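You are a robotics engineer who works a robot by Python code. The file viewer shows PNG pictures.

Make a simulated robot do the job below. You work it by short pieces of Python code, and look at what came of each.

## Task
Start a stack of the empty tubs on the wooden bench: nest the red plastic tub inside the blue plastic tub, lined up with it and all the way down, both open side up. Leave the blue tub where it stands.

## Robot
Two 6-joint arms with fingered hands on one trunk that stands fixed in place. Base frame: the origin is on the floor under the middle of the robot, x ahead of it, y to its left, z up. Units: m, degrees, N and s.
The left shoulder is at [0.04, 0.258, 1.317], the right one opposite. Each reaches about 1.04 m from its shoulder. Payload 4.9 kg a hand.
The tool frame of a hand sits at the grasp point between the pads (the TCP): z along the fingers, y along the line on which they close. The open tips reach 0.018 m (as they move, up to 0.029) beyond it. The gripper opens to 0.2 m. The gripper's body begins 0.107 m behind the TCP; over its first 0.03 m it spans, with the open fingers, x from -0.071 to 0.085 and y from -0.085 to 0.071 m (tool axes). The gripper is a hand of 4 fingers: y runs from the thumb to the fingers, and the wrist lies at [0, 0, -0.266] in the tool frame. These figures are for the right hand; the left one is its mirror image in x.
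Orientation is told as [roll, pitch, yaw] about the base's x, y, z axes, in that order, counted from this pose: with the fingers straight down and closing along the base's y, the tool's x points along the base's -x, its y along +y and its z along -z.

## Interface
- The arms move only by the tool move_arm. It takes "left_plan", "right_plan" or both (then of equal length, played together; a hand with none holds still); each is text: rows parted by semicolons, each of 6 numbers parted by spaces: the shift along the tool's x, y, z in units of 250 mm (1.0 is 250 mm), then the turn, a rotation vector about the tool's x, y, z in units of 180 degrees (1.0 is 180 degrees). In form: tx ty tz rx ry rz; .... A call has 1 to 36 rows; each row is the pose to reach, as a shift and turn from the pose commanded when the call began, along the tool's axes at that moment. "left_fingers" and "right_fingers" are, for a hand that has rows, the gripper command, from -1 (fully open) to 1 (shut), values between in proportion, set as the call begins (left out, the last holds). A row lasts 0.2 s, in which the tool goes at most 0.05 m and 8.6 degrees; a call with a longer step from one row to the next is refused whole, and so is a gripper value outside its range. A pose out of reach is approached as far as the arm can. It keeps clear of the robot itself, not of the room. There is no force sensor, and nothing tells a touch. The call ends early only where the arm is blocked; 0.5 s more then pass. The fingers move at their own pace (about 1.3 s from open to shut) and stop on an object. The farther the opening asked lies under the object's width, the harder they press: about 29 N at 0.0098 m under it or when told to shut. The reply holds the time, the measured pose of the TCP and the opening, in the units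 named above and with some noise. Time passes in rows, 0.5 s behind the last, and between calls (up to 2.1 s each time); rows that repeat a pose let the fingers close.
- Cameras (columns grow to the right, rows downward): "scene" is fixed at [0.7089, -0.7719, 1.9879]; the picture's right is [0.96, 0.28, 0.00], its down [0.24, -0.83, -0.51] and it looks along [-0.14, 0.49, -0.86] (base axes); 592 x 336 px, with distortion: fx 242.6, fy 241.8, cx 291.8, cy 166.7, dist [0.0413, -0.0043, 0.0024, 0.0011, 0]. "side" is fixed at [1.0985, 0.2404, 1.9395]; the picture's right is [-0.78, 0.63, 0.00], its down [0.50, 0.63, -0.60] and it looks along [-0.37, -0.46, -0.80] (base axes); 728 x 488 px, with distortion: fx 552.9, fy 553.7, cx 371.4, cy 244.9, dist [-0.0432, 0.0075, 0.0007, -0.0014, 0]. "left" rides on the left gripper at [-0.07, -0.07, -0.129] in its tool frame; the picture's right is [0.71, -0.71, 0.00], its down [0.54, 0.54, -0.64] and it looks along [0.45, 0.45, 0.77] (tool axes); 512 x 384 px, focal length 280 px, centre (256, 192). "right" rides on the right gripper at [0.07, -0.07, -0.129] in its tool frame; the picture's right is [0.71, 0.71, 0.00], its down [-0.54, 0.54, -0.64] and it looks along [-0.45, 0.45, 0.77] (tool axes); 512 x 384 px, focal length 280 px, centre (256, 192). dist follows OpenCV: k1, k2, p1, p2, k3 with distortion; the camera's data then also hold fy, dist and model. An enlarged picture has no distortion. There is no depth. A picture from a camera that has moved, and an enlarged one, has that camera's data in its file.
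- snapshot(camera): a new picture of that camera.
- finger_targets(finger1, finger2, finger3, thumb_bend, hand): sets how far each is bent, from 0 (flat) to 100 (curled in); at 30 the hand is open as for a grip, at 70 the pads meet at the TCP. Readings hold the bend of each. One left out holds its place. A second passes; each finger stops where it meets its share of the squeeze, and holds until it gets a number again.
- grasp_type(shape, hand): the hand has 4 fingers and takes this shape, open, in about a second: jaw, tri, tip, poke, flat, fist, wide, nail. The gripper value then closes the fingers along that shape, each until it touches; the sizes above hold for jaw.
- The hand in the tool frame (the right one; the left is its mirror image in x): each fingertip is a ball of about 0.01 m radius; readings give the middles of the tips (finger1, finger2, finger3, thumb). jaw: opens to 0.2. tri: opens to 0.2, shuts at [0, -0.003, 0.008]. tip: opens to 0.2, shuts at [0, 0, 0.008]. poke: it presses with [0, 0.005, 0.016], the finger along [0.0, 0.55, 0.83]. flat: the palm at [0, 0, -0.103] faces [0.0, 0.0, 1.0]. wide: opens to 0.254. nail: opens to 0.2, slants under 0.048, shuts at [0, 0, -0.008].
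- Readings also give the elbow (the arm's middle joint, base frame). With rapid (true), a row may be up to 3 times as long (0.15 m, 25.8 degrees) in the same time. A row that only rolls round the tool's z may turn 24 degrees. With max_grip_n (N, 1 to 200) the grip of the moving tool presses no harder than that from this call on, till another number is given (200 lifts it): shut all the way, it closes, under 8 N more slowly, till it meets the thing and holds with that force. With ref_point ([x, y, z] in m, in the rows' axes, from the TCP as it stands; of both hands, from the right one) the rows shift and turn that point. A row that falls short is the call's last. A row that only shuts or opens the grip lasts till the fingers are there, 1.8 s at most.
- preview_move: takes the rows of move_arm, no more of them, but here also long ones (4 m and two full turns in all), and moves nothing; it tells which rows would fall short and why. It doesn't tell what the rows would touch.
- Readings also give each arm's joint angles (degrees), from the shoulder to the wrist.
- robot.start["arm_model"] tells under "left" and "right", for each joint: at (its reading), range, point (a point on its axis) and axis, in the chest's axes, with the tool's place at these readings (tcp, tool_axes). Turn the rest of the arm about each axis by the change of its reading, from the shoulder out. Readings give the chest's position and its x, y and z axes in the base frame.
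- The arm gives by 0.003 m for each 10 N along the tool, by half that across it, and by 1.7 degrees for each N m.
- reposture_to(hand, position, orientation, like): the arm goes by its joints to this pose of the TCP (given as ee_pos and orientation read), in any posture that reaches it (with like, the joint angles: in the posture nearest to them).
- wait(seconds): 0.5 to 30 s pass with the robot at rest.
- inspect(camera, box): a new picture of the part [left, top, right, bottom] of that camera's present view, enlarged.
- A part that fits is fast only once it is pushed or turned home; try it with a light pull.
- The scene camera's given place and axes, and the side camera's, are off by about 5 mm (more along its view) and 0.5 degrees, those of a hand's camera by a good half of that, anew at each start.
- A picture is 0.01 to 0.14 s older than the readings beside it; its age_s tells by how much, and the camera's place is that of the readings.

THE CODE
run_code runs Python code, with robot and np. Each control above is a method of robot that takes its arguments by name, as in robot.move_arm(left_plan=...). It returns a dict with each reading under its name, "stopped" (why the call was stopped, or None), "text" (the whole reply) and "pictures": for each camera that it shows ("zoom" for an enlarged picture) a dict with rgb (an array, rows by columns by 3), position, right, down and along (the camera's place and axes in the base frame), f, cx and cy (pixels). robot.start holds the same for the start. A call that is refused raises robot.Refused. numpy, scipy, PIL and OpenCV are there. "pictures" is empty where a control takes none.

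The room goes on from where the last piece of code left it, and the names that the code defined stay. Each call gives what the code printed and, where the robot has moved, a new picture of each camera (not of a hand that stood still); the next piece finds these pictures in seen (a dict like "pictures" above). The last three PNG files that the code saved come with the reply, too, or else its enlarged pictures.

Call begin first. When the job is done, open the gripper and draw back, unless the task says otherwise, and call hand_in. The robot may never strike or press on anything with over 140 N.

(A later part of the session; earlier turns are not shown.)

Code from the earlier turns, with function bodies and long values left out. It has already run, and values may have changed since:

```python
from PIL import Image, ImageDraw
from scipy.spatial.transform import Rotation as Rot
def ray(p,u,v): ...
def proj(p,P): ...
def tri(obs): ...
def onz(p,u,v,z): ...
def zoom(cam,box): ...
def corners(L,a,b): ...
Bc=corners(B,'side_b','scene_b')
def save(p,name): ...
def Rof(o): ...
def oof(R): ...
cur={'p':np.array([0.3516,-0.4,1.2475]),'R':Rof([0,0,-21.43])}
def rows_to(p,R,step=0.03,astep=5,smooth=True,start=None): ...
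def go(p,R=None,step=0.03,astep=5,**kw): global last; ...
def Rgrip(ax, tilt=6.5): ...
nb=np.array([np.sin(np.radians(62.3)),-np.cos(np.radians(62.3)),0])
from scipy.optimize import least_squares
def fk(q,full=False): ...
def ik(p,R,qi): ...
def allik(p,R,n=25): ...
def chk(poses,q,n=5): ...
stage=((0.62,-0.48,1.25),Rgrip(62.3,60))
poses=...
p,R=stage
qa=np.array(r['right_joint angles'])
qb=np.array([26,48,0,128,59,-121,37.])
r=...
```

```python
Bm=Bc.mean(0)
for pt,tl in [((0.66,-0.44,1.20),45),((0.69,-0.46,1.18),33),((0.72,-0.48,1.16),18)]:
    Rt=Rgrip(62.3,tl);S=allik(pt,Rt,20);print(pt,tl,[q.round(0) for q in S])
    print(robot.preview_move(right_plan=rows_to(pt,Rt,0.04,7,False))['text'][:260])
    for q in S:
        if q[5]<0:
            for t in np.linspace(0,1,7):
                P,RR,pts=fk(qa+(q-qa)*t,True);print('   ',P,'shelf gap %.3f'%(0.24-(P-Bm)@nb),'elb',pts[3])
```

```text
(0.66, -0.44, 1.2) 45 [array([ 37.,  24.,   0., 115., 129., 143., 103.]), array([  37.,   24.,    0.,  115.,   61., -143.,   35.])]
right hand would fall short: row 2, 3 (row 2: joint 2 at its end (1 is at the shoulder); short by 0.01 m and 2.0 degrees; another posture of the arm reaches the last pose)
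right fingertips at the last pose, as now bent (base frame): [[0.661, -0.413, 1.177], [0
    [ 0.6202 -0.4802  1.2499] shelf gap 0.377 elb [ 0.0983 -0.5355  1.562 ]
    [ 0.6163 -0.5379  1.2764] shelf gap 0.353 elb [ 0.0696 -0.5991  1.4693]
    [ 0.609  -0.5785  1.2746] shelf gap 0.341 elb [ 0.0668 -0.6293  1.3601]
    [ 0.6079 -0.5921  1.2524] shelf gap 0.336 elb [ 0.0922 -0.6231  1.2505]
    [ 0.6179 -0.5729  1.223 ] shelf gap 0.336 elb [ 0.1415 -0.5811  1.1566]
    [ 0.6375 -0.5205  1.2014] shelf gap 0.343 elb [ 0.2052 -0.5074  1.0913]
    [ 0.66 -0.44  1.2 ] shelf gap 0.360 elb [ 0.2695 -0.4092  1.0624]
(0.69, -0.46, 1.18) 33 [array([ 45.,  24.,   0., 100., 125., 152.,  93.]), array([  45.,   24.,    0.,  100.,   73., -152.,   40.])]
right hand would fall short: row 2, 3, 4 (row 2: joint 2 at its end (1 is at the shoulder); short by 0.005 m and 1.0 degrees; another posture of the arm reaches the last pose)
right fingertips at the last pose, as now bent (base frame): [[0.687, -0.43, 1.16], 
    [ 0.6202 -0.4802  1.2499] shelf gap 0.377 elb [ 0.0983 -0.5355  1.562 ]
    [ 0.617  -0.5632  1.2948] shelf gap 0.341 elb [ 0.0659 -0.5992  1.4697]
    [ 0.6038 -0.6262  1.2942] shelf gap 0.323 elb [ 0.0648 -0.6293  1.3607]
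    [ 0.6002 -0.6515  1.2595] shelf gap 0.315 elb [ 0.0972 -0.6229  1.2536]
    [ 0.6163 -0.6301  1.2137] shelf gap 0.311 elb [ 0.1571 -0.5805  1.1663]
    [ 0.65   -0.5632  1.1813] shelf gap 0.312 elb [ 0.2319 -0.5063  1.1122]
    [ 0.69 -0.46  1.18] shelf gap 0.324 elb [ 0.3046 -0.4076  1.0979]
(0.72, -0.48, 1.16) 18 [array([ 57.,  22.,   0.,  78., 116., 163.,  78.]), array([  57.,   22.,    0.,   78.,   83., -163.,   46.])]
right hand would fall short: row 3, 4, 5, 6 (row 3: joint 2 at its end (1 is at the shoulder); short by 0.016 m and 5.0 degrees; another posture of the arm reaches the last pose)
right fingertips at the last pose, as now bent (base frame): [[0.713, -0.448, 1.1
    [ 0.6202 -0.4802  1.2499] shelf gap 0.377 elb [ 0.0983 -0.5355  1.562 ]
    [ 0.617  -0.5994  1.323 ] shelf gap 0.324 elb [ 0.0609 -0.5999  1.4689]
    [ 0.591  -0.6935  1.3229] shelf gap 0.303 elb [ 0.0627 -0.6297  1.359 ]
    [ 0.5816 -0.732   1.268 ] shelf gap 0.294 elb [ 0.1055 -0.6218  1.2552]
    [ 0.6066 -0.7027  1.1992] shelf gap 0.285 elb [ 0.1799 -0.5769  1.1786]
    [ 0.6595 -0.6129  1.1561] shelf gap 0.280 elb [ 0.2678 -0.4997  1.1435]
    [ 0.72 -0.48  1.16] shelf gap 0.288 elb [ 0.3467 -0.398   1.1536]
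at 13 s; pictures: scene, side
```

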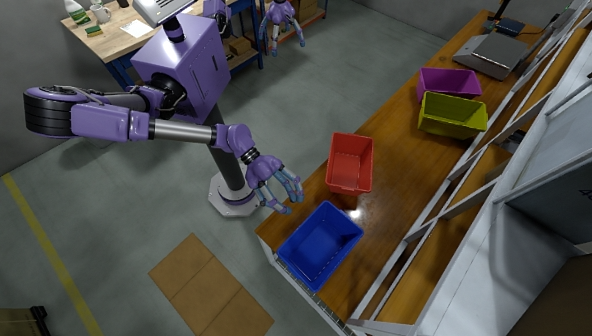

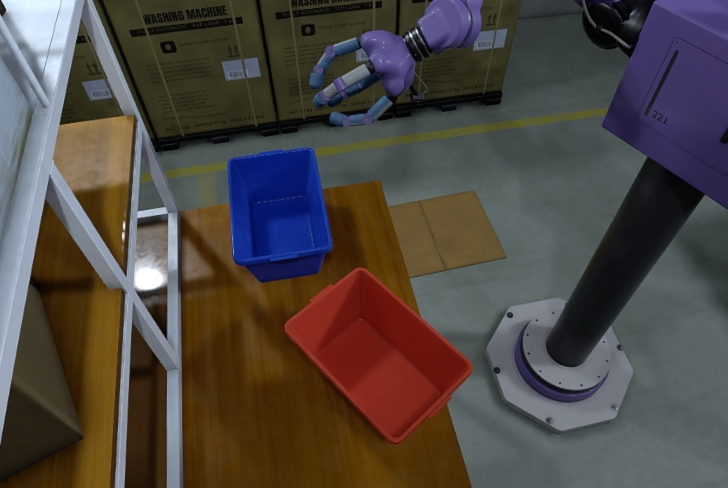

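```python
p=(0.66,-0.44,1.20);R=Rgrip(62.3,45)
try:
    r=robot.reposture_to(hand='right',position=list(p),orientation=[float(x) for x in oof(R)],like=[37,24,0,115,61,-143,35])
    print({k:v for k,v in r.items() if k.startswith('right') or k=='stopped'});cur['p']=np.array(p);cur['R']=R
except robot.Refused as e: print('refused',e)
```

```text
refused it found no way there; nothing moved
at 13 s; pictures: scene, side
```

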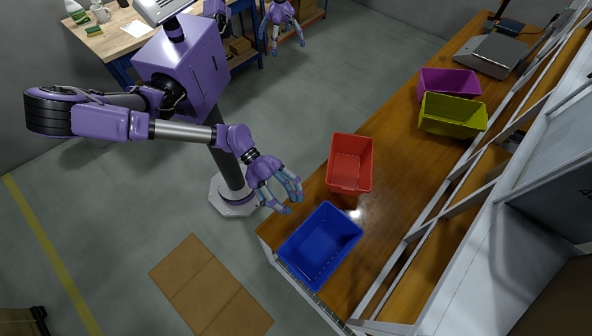

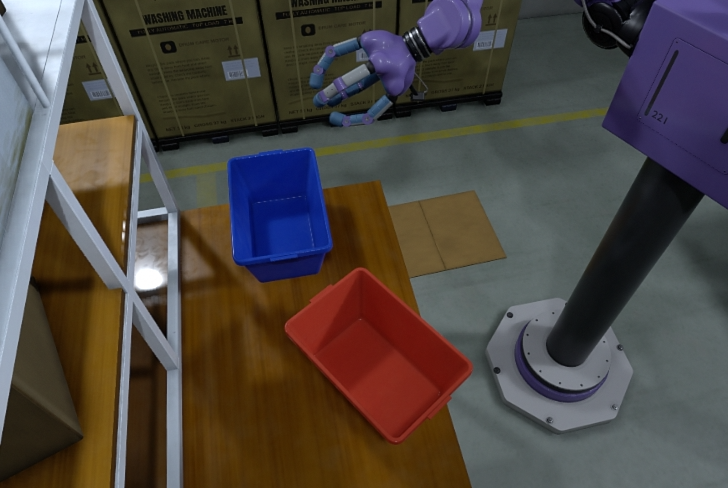

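```python
def Rgrip(ax,tilt=7,roll=90):
    a=np.radians(ax);u=np.array([np.cos(a),np.sin(a),0])
    return Rot.from_rotvec(-u*np.radians(tilt)).as_matrix()@Rof([0,0,ax-135+roll])
def rep(q):
    P,RR=fk(np.array(q,float))
    try:
        r=robot.reposture_to(hand='right',position=[float(x) for x in P],orientation=[float(x) for x in oof(RR)],like=[float(x) for x in q])
        print({k:v for k,v in r.items() if k in('right_ee_pos','right_orientation','right_joint angles','stopped')});cur['p']=P;cur['R']=RR
        return r
    except robot.Refused as e: print('refused',e)
p=(0.66,-0.44,1.20);R=Rgrip(62.3,45)
S=allik(p,R);print(S)
q=[x for x in S if x[5]<0][0]
for t in np.linspace(0,1,7):
    P,RR,pts=fk(qa+(q-qa)*t,True);print('   ',P,'shelf gap %.3f'%(0.24-(P-Bm)@nb),'elb',pts[3])
r=rep(q)
```

```text
[array([ 36.5548,  23.8926,   0.    , 115.2329, 128.6297, 143.1088,
        12.8055]), array([  36.5562,   23.8896,    0.    ,  115.2171,   61.2028, -143.0717,
        -54.622 ])]
    [ 0.6202 -0.4802  1.2499] shelf gap 0.377 elb [ 0.0983 -0.5355  1.562 ]
    [ 0.6163 -0.5379  1.2764] shelf gap 0.353 elb [ 0.0696 -0.5991  1.4693]
    [ 0.609  -0.5785  1.2746] shelf gap 0.341 elb [ 0.0668 -0.6293  1.3601]
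    [ 0.6079 -0.5921  1.2524] shelf gap 0.336 elb [ 0.0922 -0.6231  1.2505]
    [ 0.6179 -0.5729  1.223 ] shelf gap 0.336 elb [ 0.1415 -0.5811  1.1566]
    [ 0.6375 -0.5205  1.2014] shelf gap 0.343 elb [ 0.2052 -0.5074  1.0913]
    [ 0.66 -0.44  1.2 ] shelf gap 0.360 elb [ 0.2695 -0.4092  1.0624]
refused it found no way there; nothing moved
at 13 s; pictures: scene, side
```

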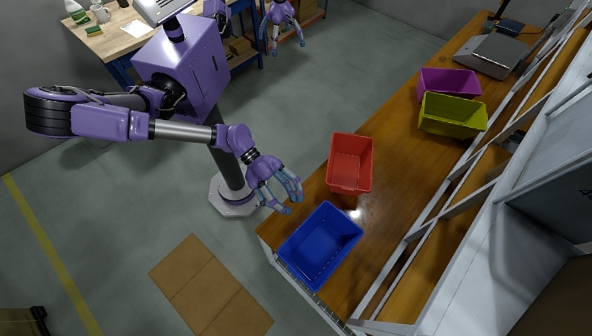

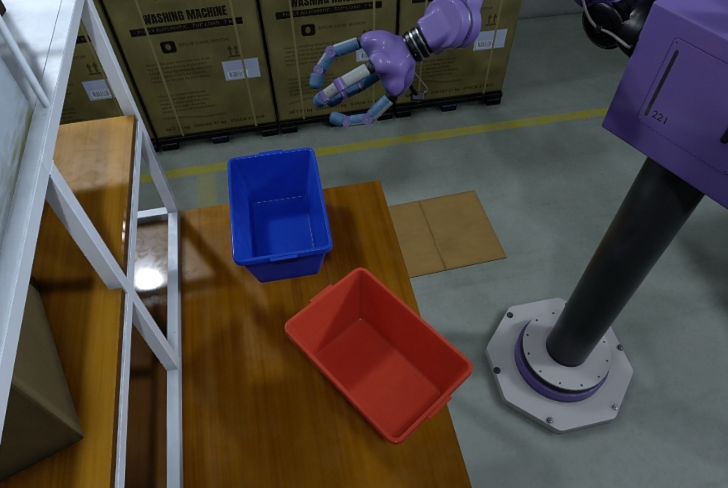

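```python
for q in ([15,72,0,120,62,-100,50],[10,85,0,124,62,-92,55],[5,100,0,126,62,-82,60]):
    P,RR,pts=fk(np.array(q,float),True);print(q,P,pts[3])
    r=rep(q)
    if r: break
```

```text
[15, 72, 0, 120, 62, -100, 50] [ 0.62   -0.5792  1.2157] [ 0.1015 -0.613   1.2141]
{'stopped': None, 'right_ee_pos': [0.6196, -0.5791, 1.2159], 'right_orientation': [50.7, -32.3, -101.4], 'right_joint angles': [-3.5, 108.8, 0.0, 120.0, 65.2, -72.7, 67.8]}
at 17 s; pictures: scene, right, side
```

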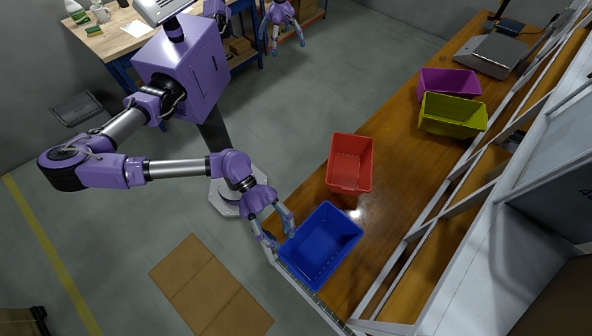

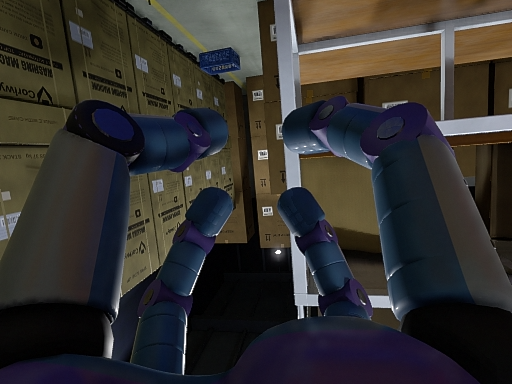

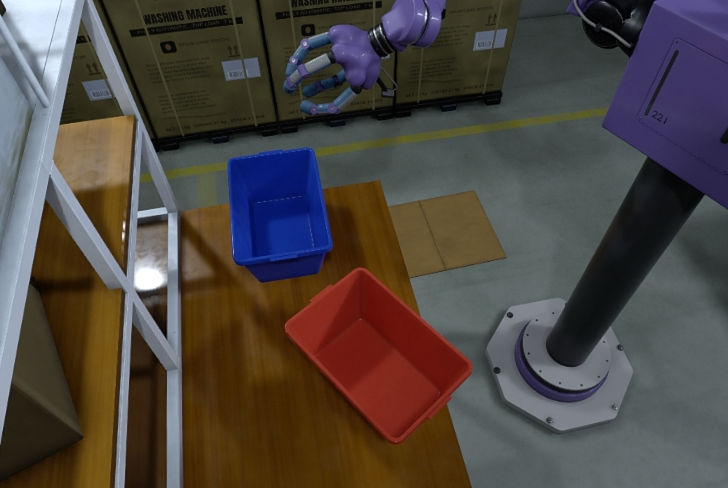

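```python
qa=np.array(r['right_joint angles'])
def rows_list(poses):
    p0,Rs=cur['p'],cur['R']
    return '; '.join(' '.join('%.5f'%v for v in np.r_[Rs.T@(np.array(p)-p0)/0.25,Rot.from_matrix(Rs.T@R).as_rotvec()/np.pi]) for p,R in poses)
def jpath(qs,ns):
    out=[]
    for a,b,n in zip(qs[:-1],qs[1:],ns):
        for t in np.linspace(0,1,n+1)[1:]: out.append(fk(np.array(a)*(1-t)+np.array(b)*t))
    return out
qend=[37,24,0,115,61,-143,35]
for qs,ns in [([qa,qend],[30]),([qa,[-3.5,70,0,120,62,-95,55],qend],[15,15]),([qa,[10,100,0,120,62,-90,55],[-5,70,0,120,62,-100,55],qend],[6,14,14])]:
    P=jpath(qs,ns);print('minz',min(p[2] for p,_ in P))
    print(robot.preview_move(right_plan=rows_list(P))['text'][:330])
```

```text
minz 1.1823138476453148
every row is in reach
right fingertips at the last pose, as now bent (base frame): [[0.662, -0.415, 1.181], [0.693, -0.431, 1.216], [0.67, -0.475, 1.216], [0.639, -0.459, 1.181]]
minz 1.0238035724734806
every row is in reach
right fingertips at the last pose, as now bent (base frame): [[0.662, -0.415, 1.181], [0.693, -0.431, 1.216], [0.67, -0.475, 1.216], [0.639, -0.459, 1.181]]
minz 1.0124217084774987
every row is in reach
right fingertips at the last pose, as now bent (base frame): [[0.662, -0.415, 1.181], [0.693, -0.431, 1.216], [0.67, -0.475, 1.216], [0.639, -0.459, 1.181]]
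at 17 s; pictures: scene, side
```

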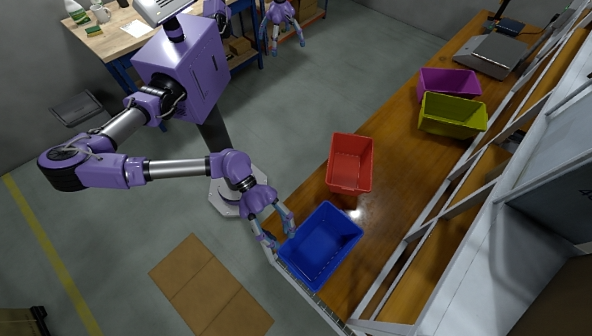

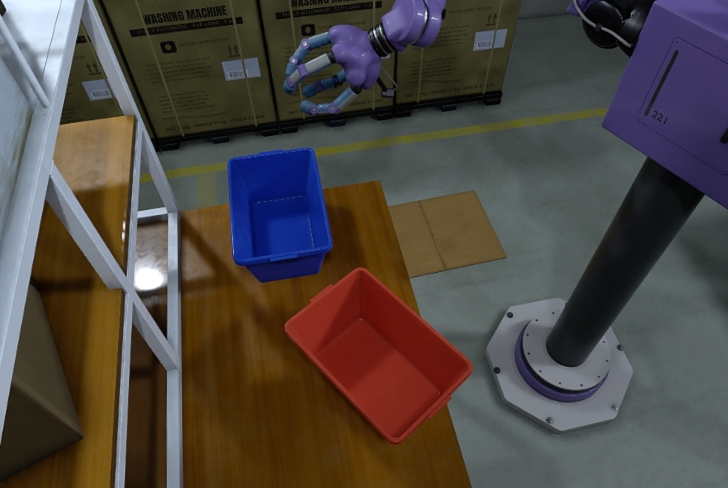

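```python
P=jpath([qa,qend],[30])
r=robot.move_arm(right_plan=rows_list(P))
print({k:v for k,v in r.items() if k in('right_ee_pos','right_orientation','right_joint angles','right_elbow','stopped')});print(r['text'][-300:])
print(P[-1][0],oof(P[-1][1]))
cur['p'],cur['R']=P[-1]
```

```text
{'stopped': None, 'right_ee_pos': [0.6561, -0.4574, 1.1993], 'right_orientation': [38.2, -28.8, -82.8], 'right_joint angles': [-16.7, 147.9, 0.0, 116.7, 82.0, -36.9, 63.1], 'right_elbow': [0.1608, -0.4603, 1.6084]}
0.0001, -0.0351, 0.0085]]
right_joint angles: [-16.7, 147.9, 0.0, 116.7, 82.0, -36.9, 63.1]
right_elbow: [0.1608, -0.4603, 1.6084]
right joints allow a turn about the tool's z of: [130.0, -200.0]
chest position: [0.0002, 0.0005, 1.3169]
chest axes: [[1.0, 0.0, 0.0], [0.0, 1.0, 0.0], [0.0, 0.0, 1.0]]
[ 0.6611 -0.4421  1.204 ] [ 35.4418 -30.3399 -82.5498]
at 23 s; pictures: scene, right, side
```

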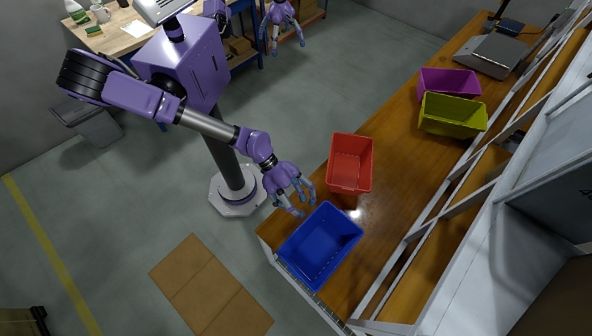

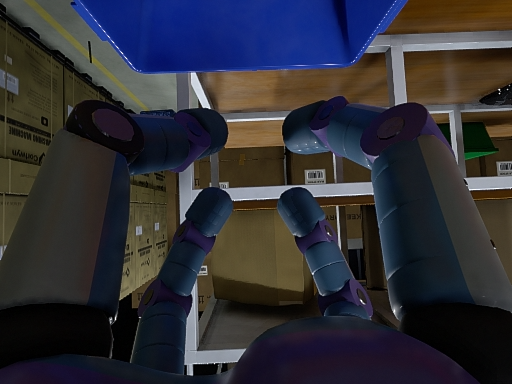

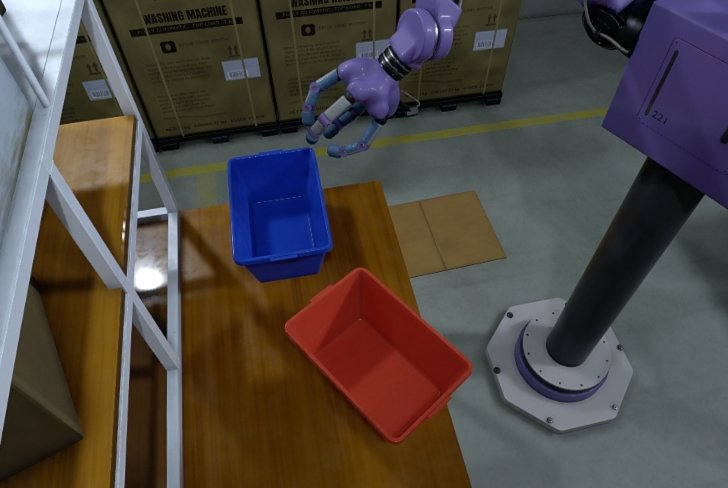

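```python
cur['p']=np.array(r['right_ee_pos']);cur['R']=Rof(r['right_orientation'])
qs_=np.array([18,90,0,118,62,-95,50.])
P,RR,pts=fk(qs_,True);print(P,oof(RR),pts[5])
r=go(P,RR)
```

```text
[ 0.6028 -0.6429  1.3489] [  61.5951  -43.5583 -112.3693] [ 0.4198 -0.4734  1.4405]
pos [0.6112, -0.6198, 1.3612] ori [59.5, -46.2, -112.2] err [0.0084 0.0231 0.0123] [-1.9  2.4 -1.3] stopped None j [2.9, 122.3, 0.0, 117.2, 70.1, -77.8, 65.4]
at 27 s; pictures: scene, right, side
```

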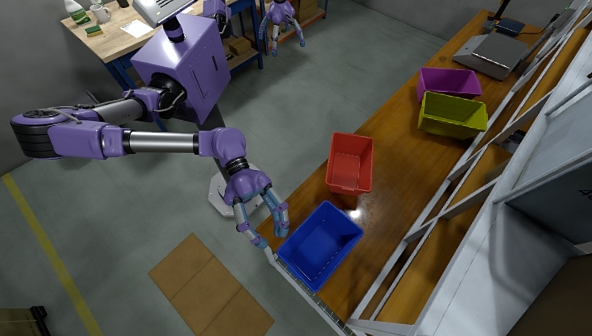

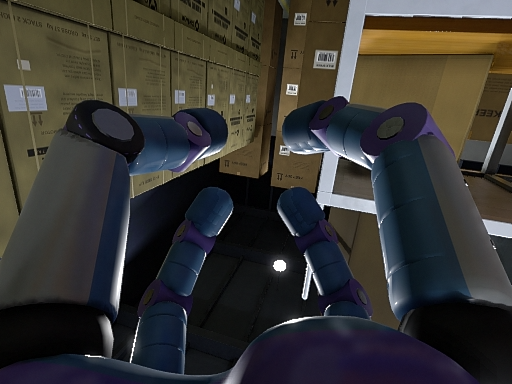

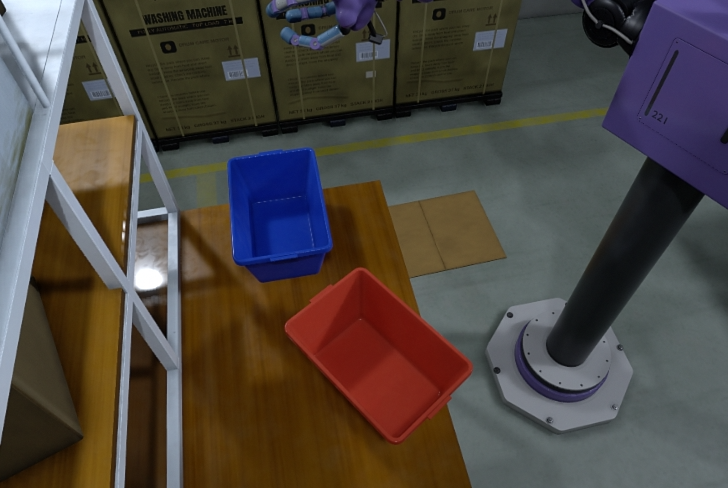

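```python
def sync(r): cur['p']=np.array(r['right_ee_pos']);cur['R']=Rof(r['right_orientation'])
sync(r)
r=go(P,RR,step=0.01)
r=robot.wait(seconds=0.5);print(r['right_joint angles'],r['right_ee_pos'])
```

```text
pos [0.6033, -0.6423, 1.3501] ori [61.4, -43.4, -111.9] err [0.0005 0.0006 0.0012] [0.2 0.1 0.3] stopped None j [16.7, 93.1, 0.0, 117.9, 63.0, -92.7, 51.1]
[16.4, 93.3, 0.0, 118.0, 62.8, -92.8, 51.5] [0.603, -0.6427, 1.3498]
at 28 s; pictures: scene, right, side
```

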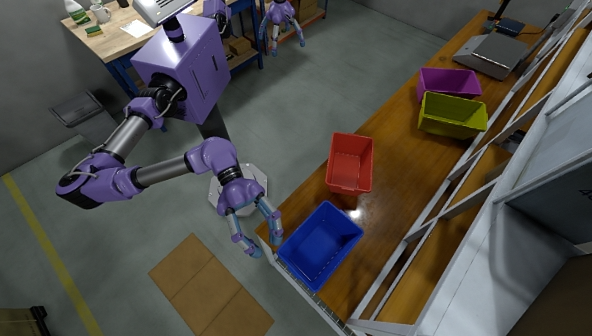

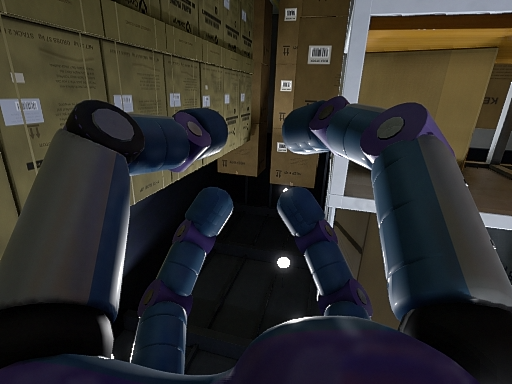

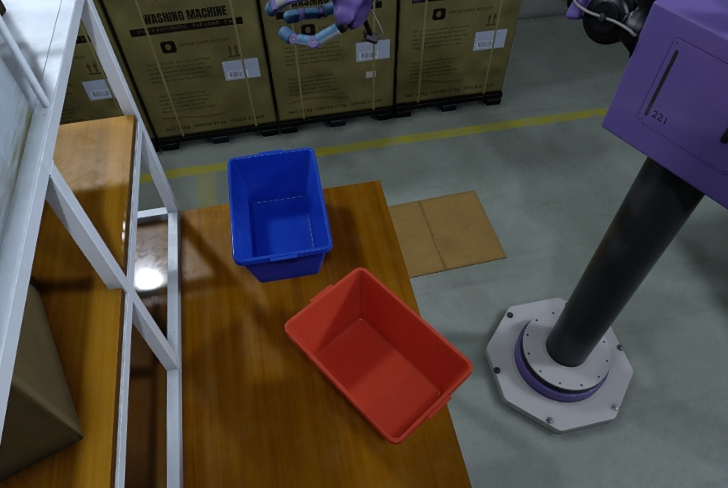

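```python
qa=np.array(r['right_joint angles'])
qb=qa+[0,-24,0,0,0,0,0]
P=jpath([qa,qb],[5]);print([p for p,_ in P])
if min(p[2] for p,_ in P)>1.17:
    r=robot.move_arm(right_plan=rows_list(P));cur['p'],cur['R']=P[-1]
    print({k:v for k,v in r.items() if k in('right_ee_pos','right_orientation','right_joint angles','right_elbow','stopped')})
```

```text
[array([ 0.6117, -0.6302,  1.3196]), array([ 0.6204, -0.6156,  1.2902]), array([ 0.6286, -0.5985,  1.2622]), array([ 0.6364, -0.579 ,  1.2356]), array([ 0.6438, -0.5573,  1.2106])]
{'stopped': None, 'right_ee_pos': [0.6449, -0.5561, 1.2105], 'right_orientation': [54.2, -21.6, -101.1], 'right_joint angles': [16.6, 68.5, 0.0, 118.2, 62.2, -93.1, 51.3], 'right_elbow': [0.1101, -0.6041, 1.1966]}
at 30 s; pictures: scene, right, side
```

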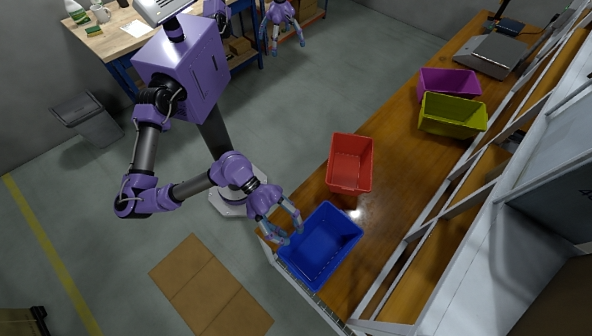

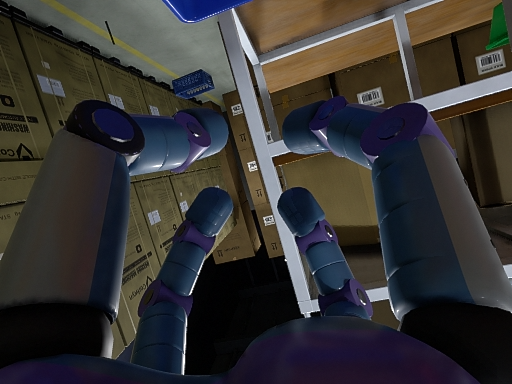

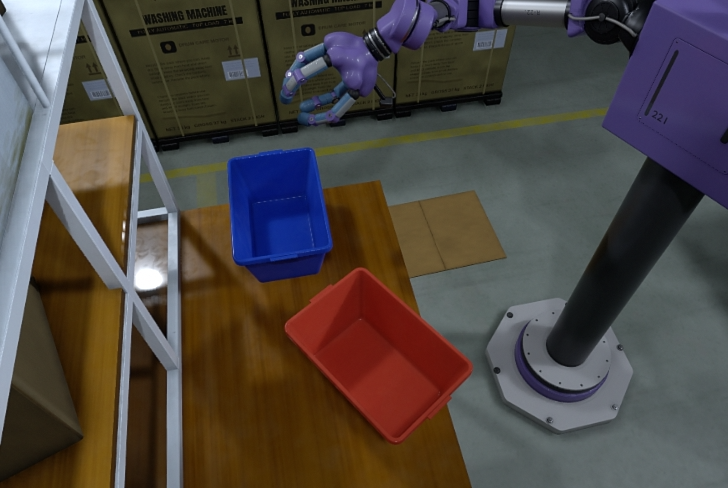

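```python
sync(r);qa=np.array(r['right_joint angles'])
qm,e=ik(np.array([0.70,-0.50,1.21]),Rgrip(62.3,40,45),[45,30,0,100,70,-145,0]);print(qm,e)
qb,e=ik(np.array([0.756,-0.516,1.17]),Rgrip(62.3,8),[76,21,0,45,68,-150,-60]);print(qb,e)
P=jpath([qa,qm,qb],[16,18]);print('minz',min(p[2] for p,_ in P),'gap',min(0.24-(p-Bm)@nb for p,_ in P))
t=robot.preview_move(right_plan=rows_list(P))['text'];print(t[:300])
if t.startswith('every'):
    r=robot.move_arm(right_plan=rows_list(P));cur['p'],cur['R']=P[-1]
    print({k:v for k,v in r.items() if k in('right_ee_pos','right_orientation','right_joint angles','right_elbow','stopped')},P[-1][0],oof(P[-1][1]))
    r=robot.grasp_type(shape='jaw',hand='right')
```

```text
[  44.6576   29.3376    0.      100.6978   65.1507 -138.4875  -15.3785] 6.549347735097064e-12
[  73.9485   21.0688    0.       46.829    67.3423 -150.5615  -62.5721] 1.7188738918460533e-09
minz 1.1700000005641504 gap 0.23612290740190023
every row is in reach
right fingertips at the last pose, as now bent (base frame): [[0.722, -0.528, 1.159], [0.745, -0.484, 1.159], [0.789, -0.507, 1.166], [0.766, -0.551, 1.166]]
{'stopped': None, 'right_ee_pos': [0.7533, -0.5178, 1.1714], 'right_orientation': [-5.6, -5.4, 17.7], 'right_joint angles': [74.2, 21.2, 0.0, 46.7, 68.0, -151.5, -62.2], 'right_elbow': [0.3858, -0.3945, 1.2554]} [ 0.756 -0.516  1.17 ] [-5.6753 -5.6476 17.5802]
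at 38 s; pictures: scene, right, side
```

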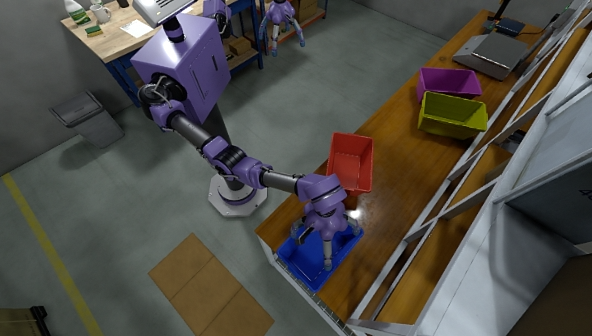

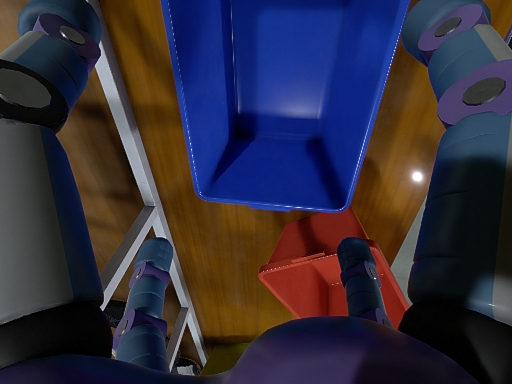

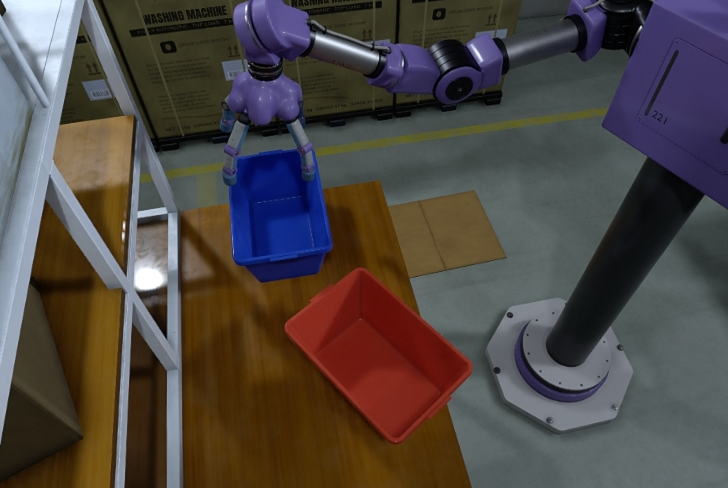

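```python
def rimpts(c,ax,L=0.30,W=0.20,rad=0.015,n=8):
    a=np.radians(ax);u=np.array([np.cos(a),np.sin(a),0]);v=np.array([-np.sin(a),np.cos(a),0]);out=[]
    for k,(su,sv) in enumerate([(1,1),(-1,1),(-1,-1),(1,-1)]):
        for t in np.linspace(0,np.pi/2,n)+k*np.pi/2:
            out.append(np.array(c)+u*(su*(L/2-rad)+rad*np.cos(t))+v*(sv*(W/2-rad)+rad*np.sin(t)))
    out.append(out[0]);out=np.array(out)
    return np.vstack([np.linspace(a,b,12) for a,b in zip(out[:-1],out[1:])])
def overlay(p,curves,name,sc=2):
    im=Image.fromarray(p['rgb']).resize((p['rgb'].shape[1]*sc,p['rgb'].shape[0]*sc),Image.LANCZOS);d=ImageDraw.Draw(im)
    for C in curves:
        ok=((C-p['position'])@p['along'])>0.02
        uv=(proj(p,C[ok]))*sc;d.line([tuple(x) for x in uv],fill=(0,255,0),width=1)
    im.save(name)
rr=robot.snapshot(camera='right');H={'b1':rr['pictures']['right']};print(rr['right_ee_pos'],rr['right_orientation'])
overlay(H['b1'],[rimpts([0.7559,-0.5159,1.022],62.3),rimpts([0.8074,-0.1056,1.021],94.3)],'o.png')
```

```text
Traceback (most recent call last):
  File "code23", line 14, in <module>
    rr=robot.snapshot(camera='right');H={'b1':rr['pictures']['right']};print(rr['right_ee_pos'],rr['right_orientation'])
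                                                                             ~~^^^^^^^^^^^^^^^^
KeyError: 'right_ee_pos'
at 38 s; pictures: none, as the robot has not moved
```

```python
print({a:b for a,b in H['b1'].items() if a!='rgb'});print(r['right_ee_pos'],r['right_orientation'])
overlay(H['b1'],[rimpts([0.7559,-0.5159,1.022],62.3),rimpts([0.8074,-0.1056,1.021],94.3)],'o.png')
```

```text
{'position': array([ 0.6939, -0.5947,  1.2998]), 'right': array([-0.8783,  0.4586, -0.1347]), 'down': array([0.2784, 0.7199, 0.6358]), 'along': array([ 0.3885,  0.521 , -0.76  ]), 'f': 279.9, 'cx': 256.0, 'cy': 192.0, 'age_s': 0.018}
[0.7534, -0.5178, 1.1712] [-5.6, -5.4, 17.8]
at 38 s; pictures: o.png
```

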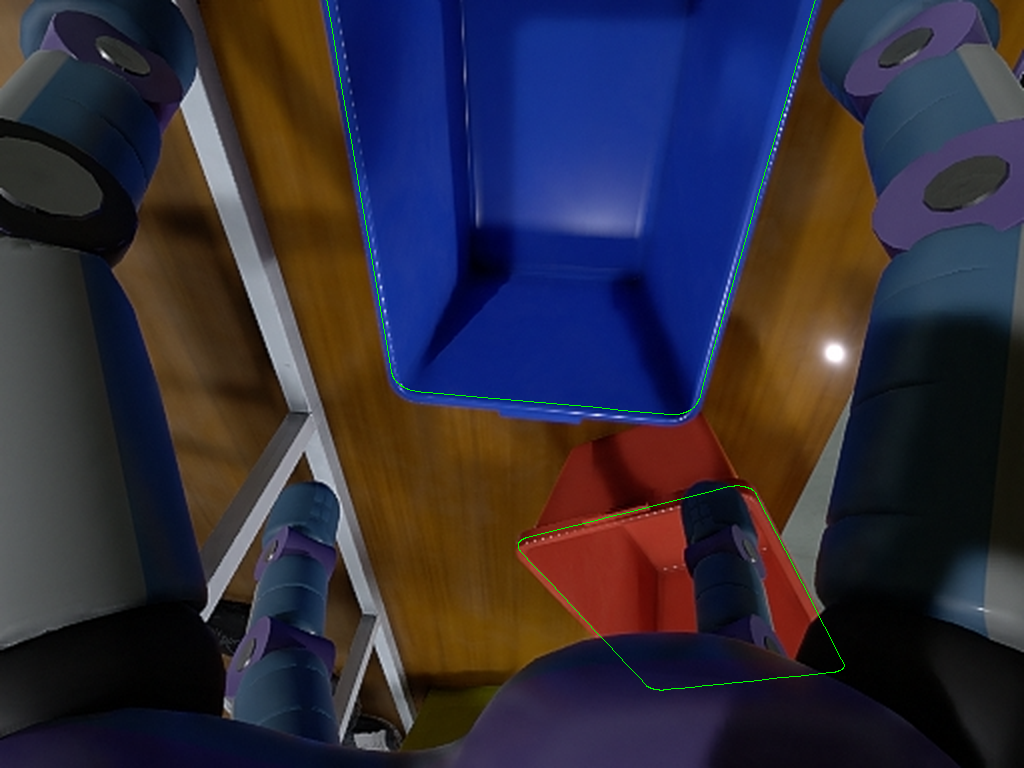

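```python
sync(r)
def snap(k):
    robot.wait(seconds=0.5);H[k]=robot.snapshot(camera='right')['pictures']['right']
r=go([0.756,-0.516,1.09],Rgrip(62.3,8));snap('b2')
S2={'b2':(robot.snapshot(camera='side')['pictures']['side'],robot.snapshot(camera='scene')['pictures']['scene'],r)}
sh=np.array([0.04,-0.258])
def arc(pa,pb,axa,axb,n,tilt=8,smooth=True):
    pa=np.array(pa);pb=np.array(pb)
    ra,rb=np.linalg.norm(pa[:2]-sh),np.linalg.norm(pb[:2]-sh)
    aa,ab=np.arctan2(*(pa[:2]-sh)[::-1]),np.arctan2(*(pb[:2]-sh)[::-1]);out=[]
    for t in np.linspace(0,1,n+1)[1:]:
        if smooth: t=3*t*t-2*t**3
        rr=ra+(rb-ra)*t;a=aa+(ab-aa)*t
        out.append((np.r_[sh+rr*np.array([np.cos(a),np.sin(a)]),pa[2]+(pb[2]-pa[2])*t],Rgrip(axa+(axb-axa)*t,tilt)))
    return out
def run(P,**kw):
    t=robot.preview_move(right_plan=rows_list(P))['text']
    if not t.startswith('every'): print(t);raise Exception('reach')
    r=robot.move_arm(right_plan=rows_list(P),**kw);cur['p'],cur['R']=P[-1]
    print('pos',r['right_ee_pos'],'err',np.array(r['right_ee_pos'])-cur['p'],np.degrees(Rot.from_matrix(Rof(r['right_orientation'])@cur['R'].T).as_rotvec()).round(1),r['stopped'],r['right_joint angles']);return r
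r=go([0.756,-0.516,1.17])
r=run(arc([0.756,-0.516,1.17],[0.8074,-0.1056,1.17],62.3,94.3,24));snap('r1')
r=go([0.8074,-0.1056,1.09]);snap('r2')
overlay(H['r2'],[rimpts([0.7559,-0.5159,1.022],62.3),rimpts([0.8074,-0.1056,1.021],94.3)],'o2.png')
overlay(H['b2'],[rimpts([0.7559,-0.5159,1.022],62.3)],'o1.png')
```

```text
pos [0.7574, -0.5152, 1.0892] ori [-5.6, -5.4, 17.8] err [ 0.0014  0.0008 -0.0008] [-0.   0.3  0.2] stopped None j [65.7, 21.5, 0.0, 49.5, 61.7, -139.8, -69.7]
pos [0.7578, -0.5154, 1.171] ori [-5.6, -5.4, 17.8] err [0.0018 0.0006 0.001 ] [-0.   0.3  0.2] stopped None j [74.5, 20.9, 0.0, 45.8, 66.5, -149.9, -63.3]
pos [0.8081, -0.1042, 1.17] err [0.0007 0.0014 0.    ] [ 0.1  0.2 -0.2] None [81.6, -12.0, 0.0, 33.0, 48.7, -136.6, -76.8]
pos [0.8087, -0.104, 1.0901] ori [-5.4, -5.6, 49.4] err [0.0013 0.0016 0.0001] [ 0.1  0.2 -0.2] stopped None j [72.6, -12.4, 0.0, 38.4, 42.7, -130.6, -81.6]
at 48 s; pictures: scene, right, side, o2.png, o1.png
```

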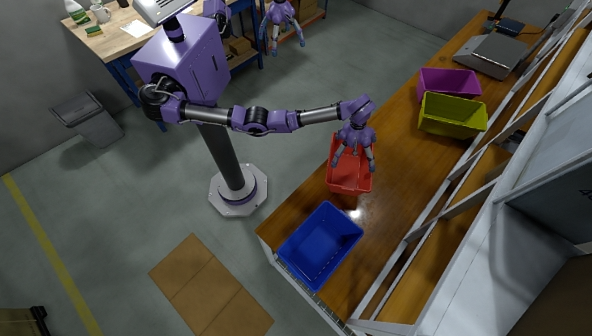

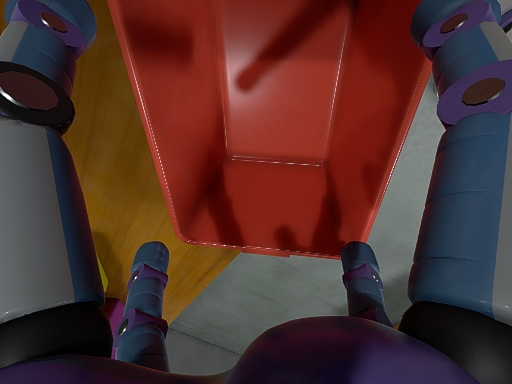

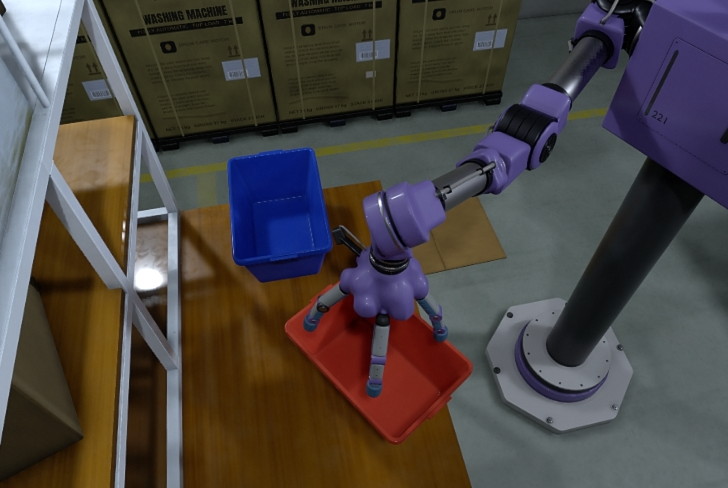

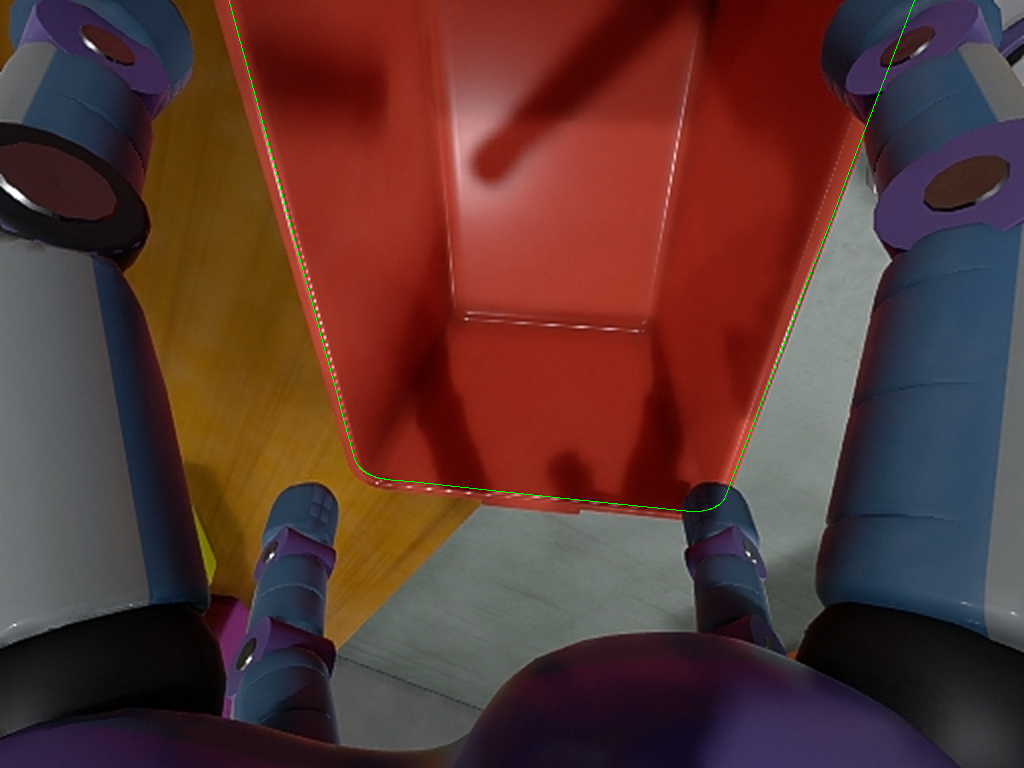

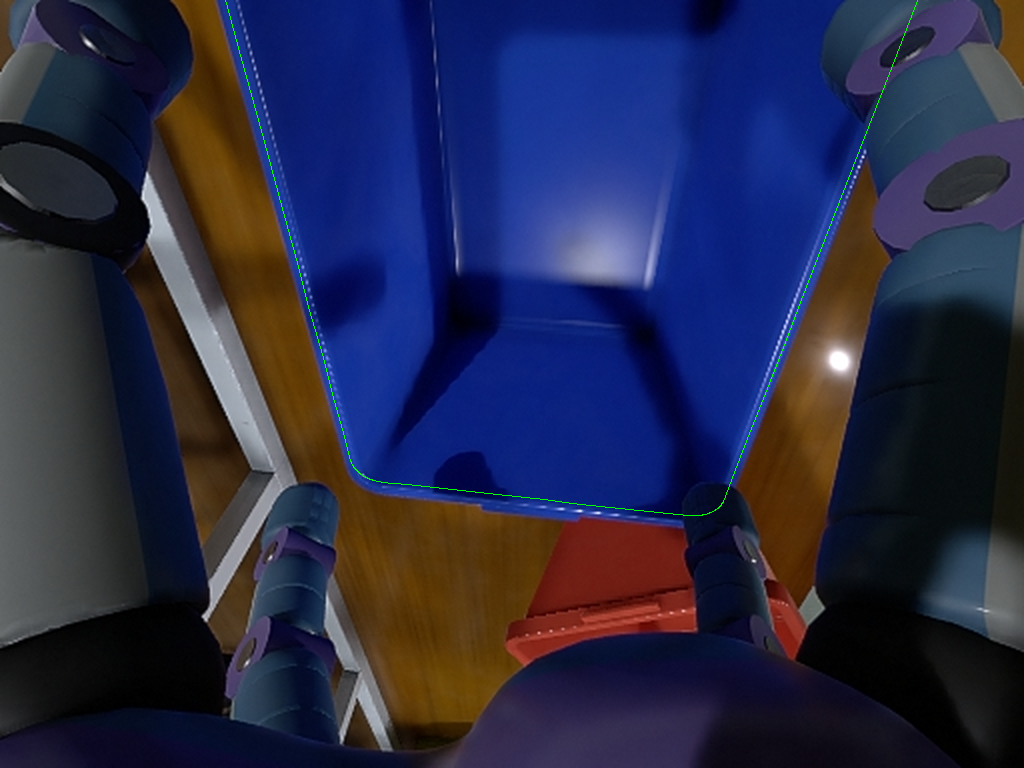

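```python
from scipy.ndimage import map_coordinates, gaussian_filter
def axes(ax):
    a=np.radians(ax);return np.array([np.cos(a),np.sin(a),0]),np.array([-np.sin(a),np.cos(a),0])
def score(rgb,col):
    f=rgb.astype(float)+6;S=f.sum(2)
    return (f[...,2]-f[...,1])/S if col=='b' else (f[...,0]-f[...,1])/S
def edges(p,c,ax,col,sides=('v+','v-','u+'),L=0.30,W=0.20,win=9):
    u,v=axes(ax);sc=gaussian_filter(score(p['rgb'],col),0.7);out=[];h,w=sc.shape
    for sd in sides:
        sg=1 if sd[1]=='+' else -1
        n,t,hl,ht=(v,u,W/2,L/2) if sd[0]=='v' else (u,v,L/2,W/2)
        for k in np.linspace(-ht+0.025,ht-0.025,40):
            if sd[0]=='u' and abs(k)<0.042: continue
            X=np.array(c)+sg*n*hl+t*k
            if (X-p['position'])@p['along']<0.03: continue
            a,b,d=proj(p,np.array([X,X+t*0.001,X+sg*n*0.001]));tt=(b-a)/np.linalg.norm(b-a);nn=np.array([-tt[1],tt[0]]);nn*=np.sign(nn@(d-a))
            if not(win<a[0]<w-win and win<a[1]<h-win): continue
            ss=np.arange(-win,win,0.25);pr=map_coordinates(sc,[a[1]+ss*nn[1]-.5,a[0]+ss*nn[0]-.5],order=1)
            g=-np.gradient(pr);i=g.argmax()
            if g[i]<0.012 or i<3 or i>len(g)-4: continue
            out.append((sd,a+ss[i]*nn))
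    return out
def fit(views,c,ax,col,fixz=None,fixW=None):
    E=[(p,edges(p,c,ax,col)) for p in views]
    def res(x):
        u,v=axes(x[3]);z=x[2] if fixz is None else fixz;W=x[4] if fixW is None else fixW;o=[]
        for p,es in E:
            for sd,uv in es:
                X=onz(p,*uv,z)-[x[0],x[1],z];sg=1 if sd[1]=='+' else -1
                o.append(sg*X@v-W/2 if sd[0]=='v' else sg*X@u-0.15)
        return np.array(o)*1000
    f=least_squares(res,[*c,ax,0.2],loss='cauchy',f_scale=0.5,x_scale=[.001,.001,.001,.3,.001])
    print(col,f.x,'n',len(f.fun),'med',np.median(np.abs(f.fun)).round(2));return f.x
fb=fit([H['b1'],H['b2']],[0.758,-0.512,1.024],62.3,'b');fr=fit([H['r1'],H['r2']],[0.808,-0.101,1.023],94.3,'r')
for k in ['b1','b2']: fit([H[k]],fb[:3],fb[3],'b',fixW=0.2)
for k in ['r1','r2']: fit([H[k]],fr[:3],fr[3],'r',fixW=0.2)
```

```text
b [ 0.7613 -0.5056  1.0226 62.2581  0.2065] n 158 med 0.29
r [ 0.8052 -0.1011  1.0236 94.478   0.1959] n 154 med 1.19
b [ 0.7569 -0.5127  1.0314 62.2056  0.2   ] n 82 med 0.25
b [ 0.7571 -0.5129  1.0287 62.2738  0.2   ] n 79 med 0.28
r [ 0.8061 -0.0992  1.0212 94.3533  0.2   ] n 79 med 2.25
r [ 0.8066 -0.1042  1.0211 94.5492  0.2   ] n 76 med 1.33
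at 48 s; pictures: none, as the robot has not moved
```

```python
def edges(p,c,ax,col,sides=('v+','v-','u+'),L=0.30,W=0.20,win=9):
    u,v=axes(ax);sc=gaussian_filter(score(p['rgb'],col),0.6);out=[];h,w=sc.shape
    for sd in sides:
        sg=1 if sd[1]=='+' else -1
        n,t,hl,ht=(v,u,W/2,L/2) if sd[0]=='v' else (u,v,L/2,W/2)
        for k in np.linspace(-ht+0.025,ht-0.025,40):
            if sd[0]=='u' and abs(k)<0.042: continue
            X=np.array(c)+sg*n*hl+t*k
            if (X-p['position'])@p['along']<0.03: continue
            a,b,d=proj(p,np.array([X,X+t*0.001,X+sg*n*0.001]));tt=(b-a)/np.linalg.norm(b-a);nn=np.array([-tt[1],tt[0]]);nn*=np.sign(nn@(d-a))
            if not(win<a[0]<w-win and win<a[1]<h-win): continue
            ss=np.arange(-win,win,0.2)
            pr=np.mean([map_coordinates(sc,[a[1]+ss*nn[1]+j*tt[1]-.5,a[0]+ss*nn[0]+j*tt[0]-.5],order=1) for j in (-1,0,1)],0)
            bg=np.median(pr[-10:]);fg=np.median(pr[:35])
            if fg-bg<0.1: continue
            i=np.where(pr>bg+0.4*(fg-bg))[0][-1]
            if i>len(ss)-8: continue
            out.append((sd,a+ss[i]*nn))
    return out
fb=fit([H['b1'],H['b2']],[0.758,-0.512,1.026],62.3,'b');fr=fit([H['r1'],H['r2']],[0.808,-0.101,1.025],94.3,'r')
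for k in ['b1','b2']: fit([H[k]],[0.758,-0.512,1.026],fb[3],'b',fixW=0.203)
for k in ['r1','r2']: fit([H[k]],[0.808,-0.101,1.025],fr[3],'r',fixW=0.203)
fb=fit([H['b1'],H['b2']],[0.758,-0.512,1.026],62.3,'b',fixz=1.023);fr=fit([H['r1'],H['r2']],[0.808,-0.101,1.025],94.3,'r',fixz=1.023)
z=zoom('right',[150,170,290,275])
```

```text
b [ 0.7611 -0.5063  1.0225 62.341   0.2068] n 159 med 0.17
r [ 0.8092 -0.1034  1.0259 94.5794  0.2013] n 159 med 0.33
b [ 0.7586 -0.5103  1.0276 62.3229  0.2   ] n 80 med 0.13
b [ 0.7585 -0.5108  1.0262 62.3403  0.2   ] n 79 med 0.22
r [ 0.8088 -0.1019  1.0242 94.3854  0.2   ] n 80 med 0.29
r [ 0.8093 -0.1012  1.0242 94.6933  0.2   ] n 78 med 0.29
b [ 0.7609 -0.5068  1.0486 62.3285  0.2064] n 159 med 0.18
r [ 0.809  -0.1003  1.0396 94.4595  0.204 ] n 159 med 0.4
at 48 s; pictures: 074_zoom.png
```

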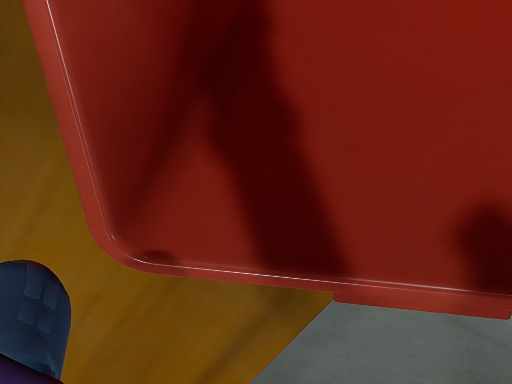

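```python
def fingers(b,w=0.5):
    b=[b]*4 if np.isscalar(b) else b
    r=robot.finger_targets(finger1=b[0],finger2=b[1],finger3=b[2],thumb_bend=b[3],hand='right')
    if w: r=robot.wait(seconds=w)
    T=np.array(r['right_fingertips']);print('cmd',b,'bend',r['right_bend'],'rad',np.linalg.norm(T[:,:2],axis=1),'z',T[:,2],'tcp',r['right_ee_pos'],r['right_orientation'],r['stopped']);return r
r=fingers(38,1.0)
# resync the commanded pose to the mean of the readings
rs=[robot.wait(seconds=0.5) for _ in range(3)]
cur['p']=np.mean([x['right_ee_pos'] for x in rs],0);cur['R']=Rof(np.mean([x['right_orientation'] for x in rs],0))
TILT=6
r=go([0.809,-0.1035,1.06],Rgrip(94.5,TILT),step=0.01)
r=go([0.809,-0.1035,0.991],step=0.01)
z=zoom('side',[270,255,490,455])
```

```text
cmd [38, 38, 38, 38] bend [38.0, 38.0, 38.0, 37.0] rad [0.0903 0.0907 0.0894 0.0899] z [0.0079 0.0094 0.0079 0.0088] tcp [0.8085, -0.104, 1.0905] [-5.4, -5.6, 49.4] None
pos [0.8093, -0.1036, 1.0599] ori [-4.6, -4.3, 49.6] err [ 0.0003 -0.0001 -0.0001] [-0.2 -0.3 -0.1] stopped None j [72.6, -12.2, 0.0, 34.0, 39.6, -125.5, -84.9]
pos [0.8111, -0.1039, 0.991] ori [-4.6, -4.4, 49.7] err [ 0.0021 -0.0004  0.    ] [-0.1 -0.4  0. ] stopped None j [68.6, -12.1, 0.0, 31.7, 33.3, -115.8, -90.6]
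at 56 s; pictures: scene, right, side, 082_zoom.png
```

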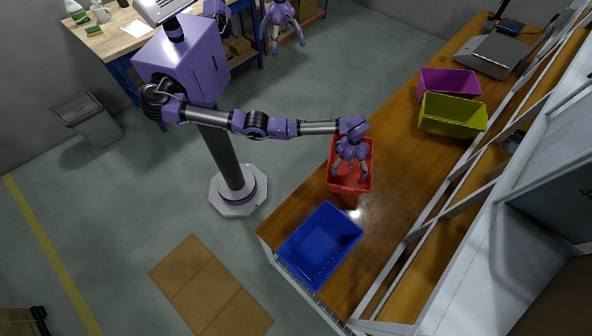

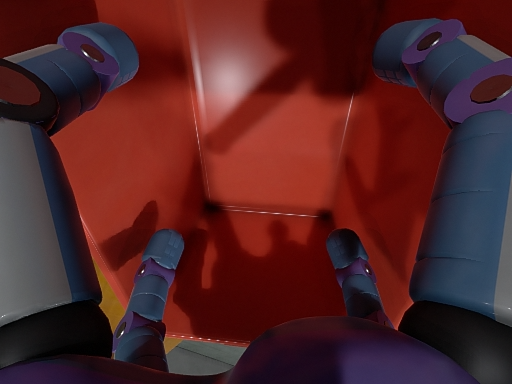

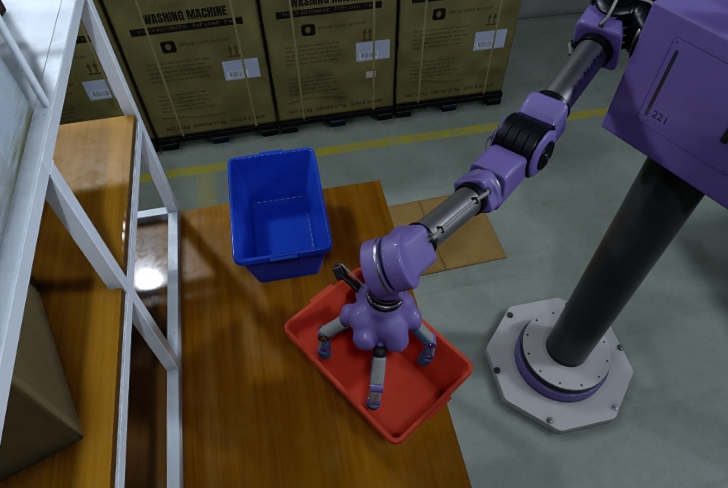

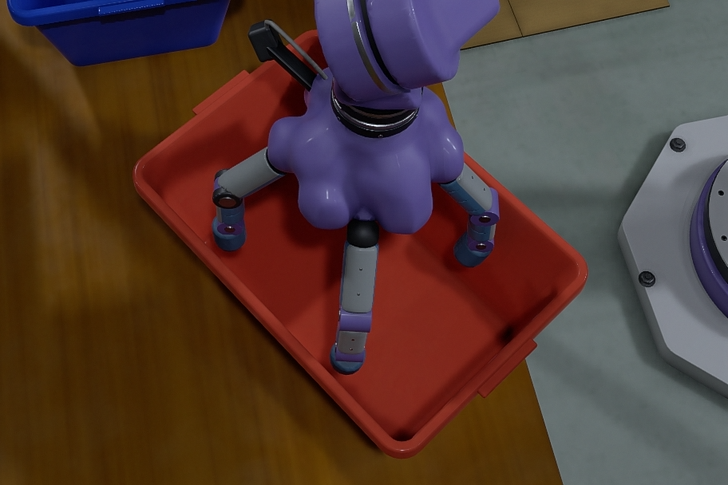

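```python
r=go([0.8078,-0.1035,0.991],step=0.01)
for b in [33,30,28,26]:
    r=fingers(b)
z=zoom('side',[270,255,490,455])
```

```text
pos [0.8083, -0.1045, 0.9908] ori [-4.7, -4.4, 49.6] err [ 0.0005 -0.001  -0.0002] [-0.2 -0.4 -0.1] stopped None j [67.6, -12.1, 0.0, 33.5, 33.7, -116.9, -90.0]
cmd [33, 33, 33, 33] bend [33.0, 33.0, 33.0, 33.0] rad [0.1015 0.1034 0.103  0.102 ] z [0.0072 0.0092 0.0089 0.0085] tcp [0.8084, -0.1043, 0.991] [-4.7, -4.4, 49.6] None
cmd [30, 30, 30, 30] bend [31.0, 30.0, 30.0, 30.0] rad [0.108  0.108  0.1085 0.1082] z [0.0094 0.0081 0.0079 0.0082] tcp [0.8092, -0.1041, 0.9927] [-4.7, -4.5, 49.5] None
cmd [28, 28, 28, 28] bend [30.0, 29.0, 29.0, 30.0] rad [0.1094 0.1115 0.1107 0.1075] z [0.0071 0.0069 0.0064 0.0097] tcp [0.8103, -0.1043, 0.9936] [-5.0, -4.8, 49.6] None
cmd [26, 26, 26, 26] bend [30.0, 28.0, 26.0, 25.0] rad [0.109  0.1123 0.117  0.116 ] z [0.0071 0.0059 0.0028 0.0045] tcp [0.8087, -0.103, 0.9909] [-4.5, -4.4, 49.5] None
at 62 s; pictures: scene, right, side, 093_zoom.png
```

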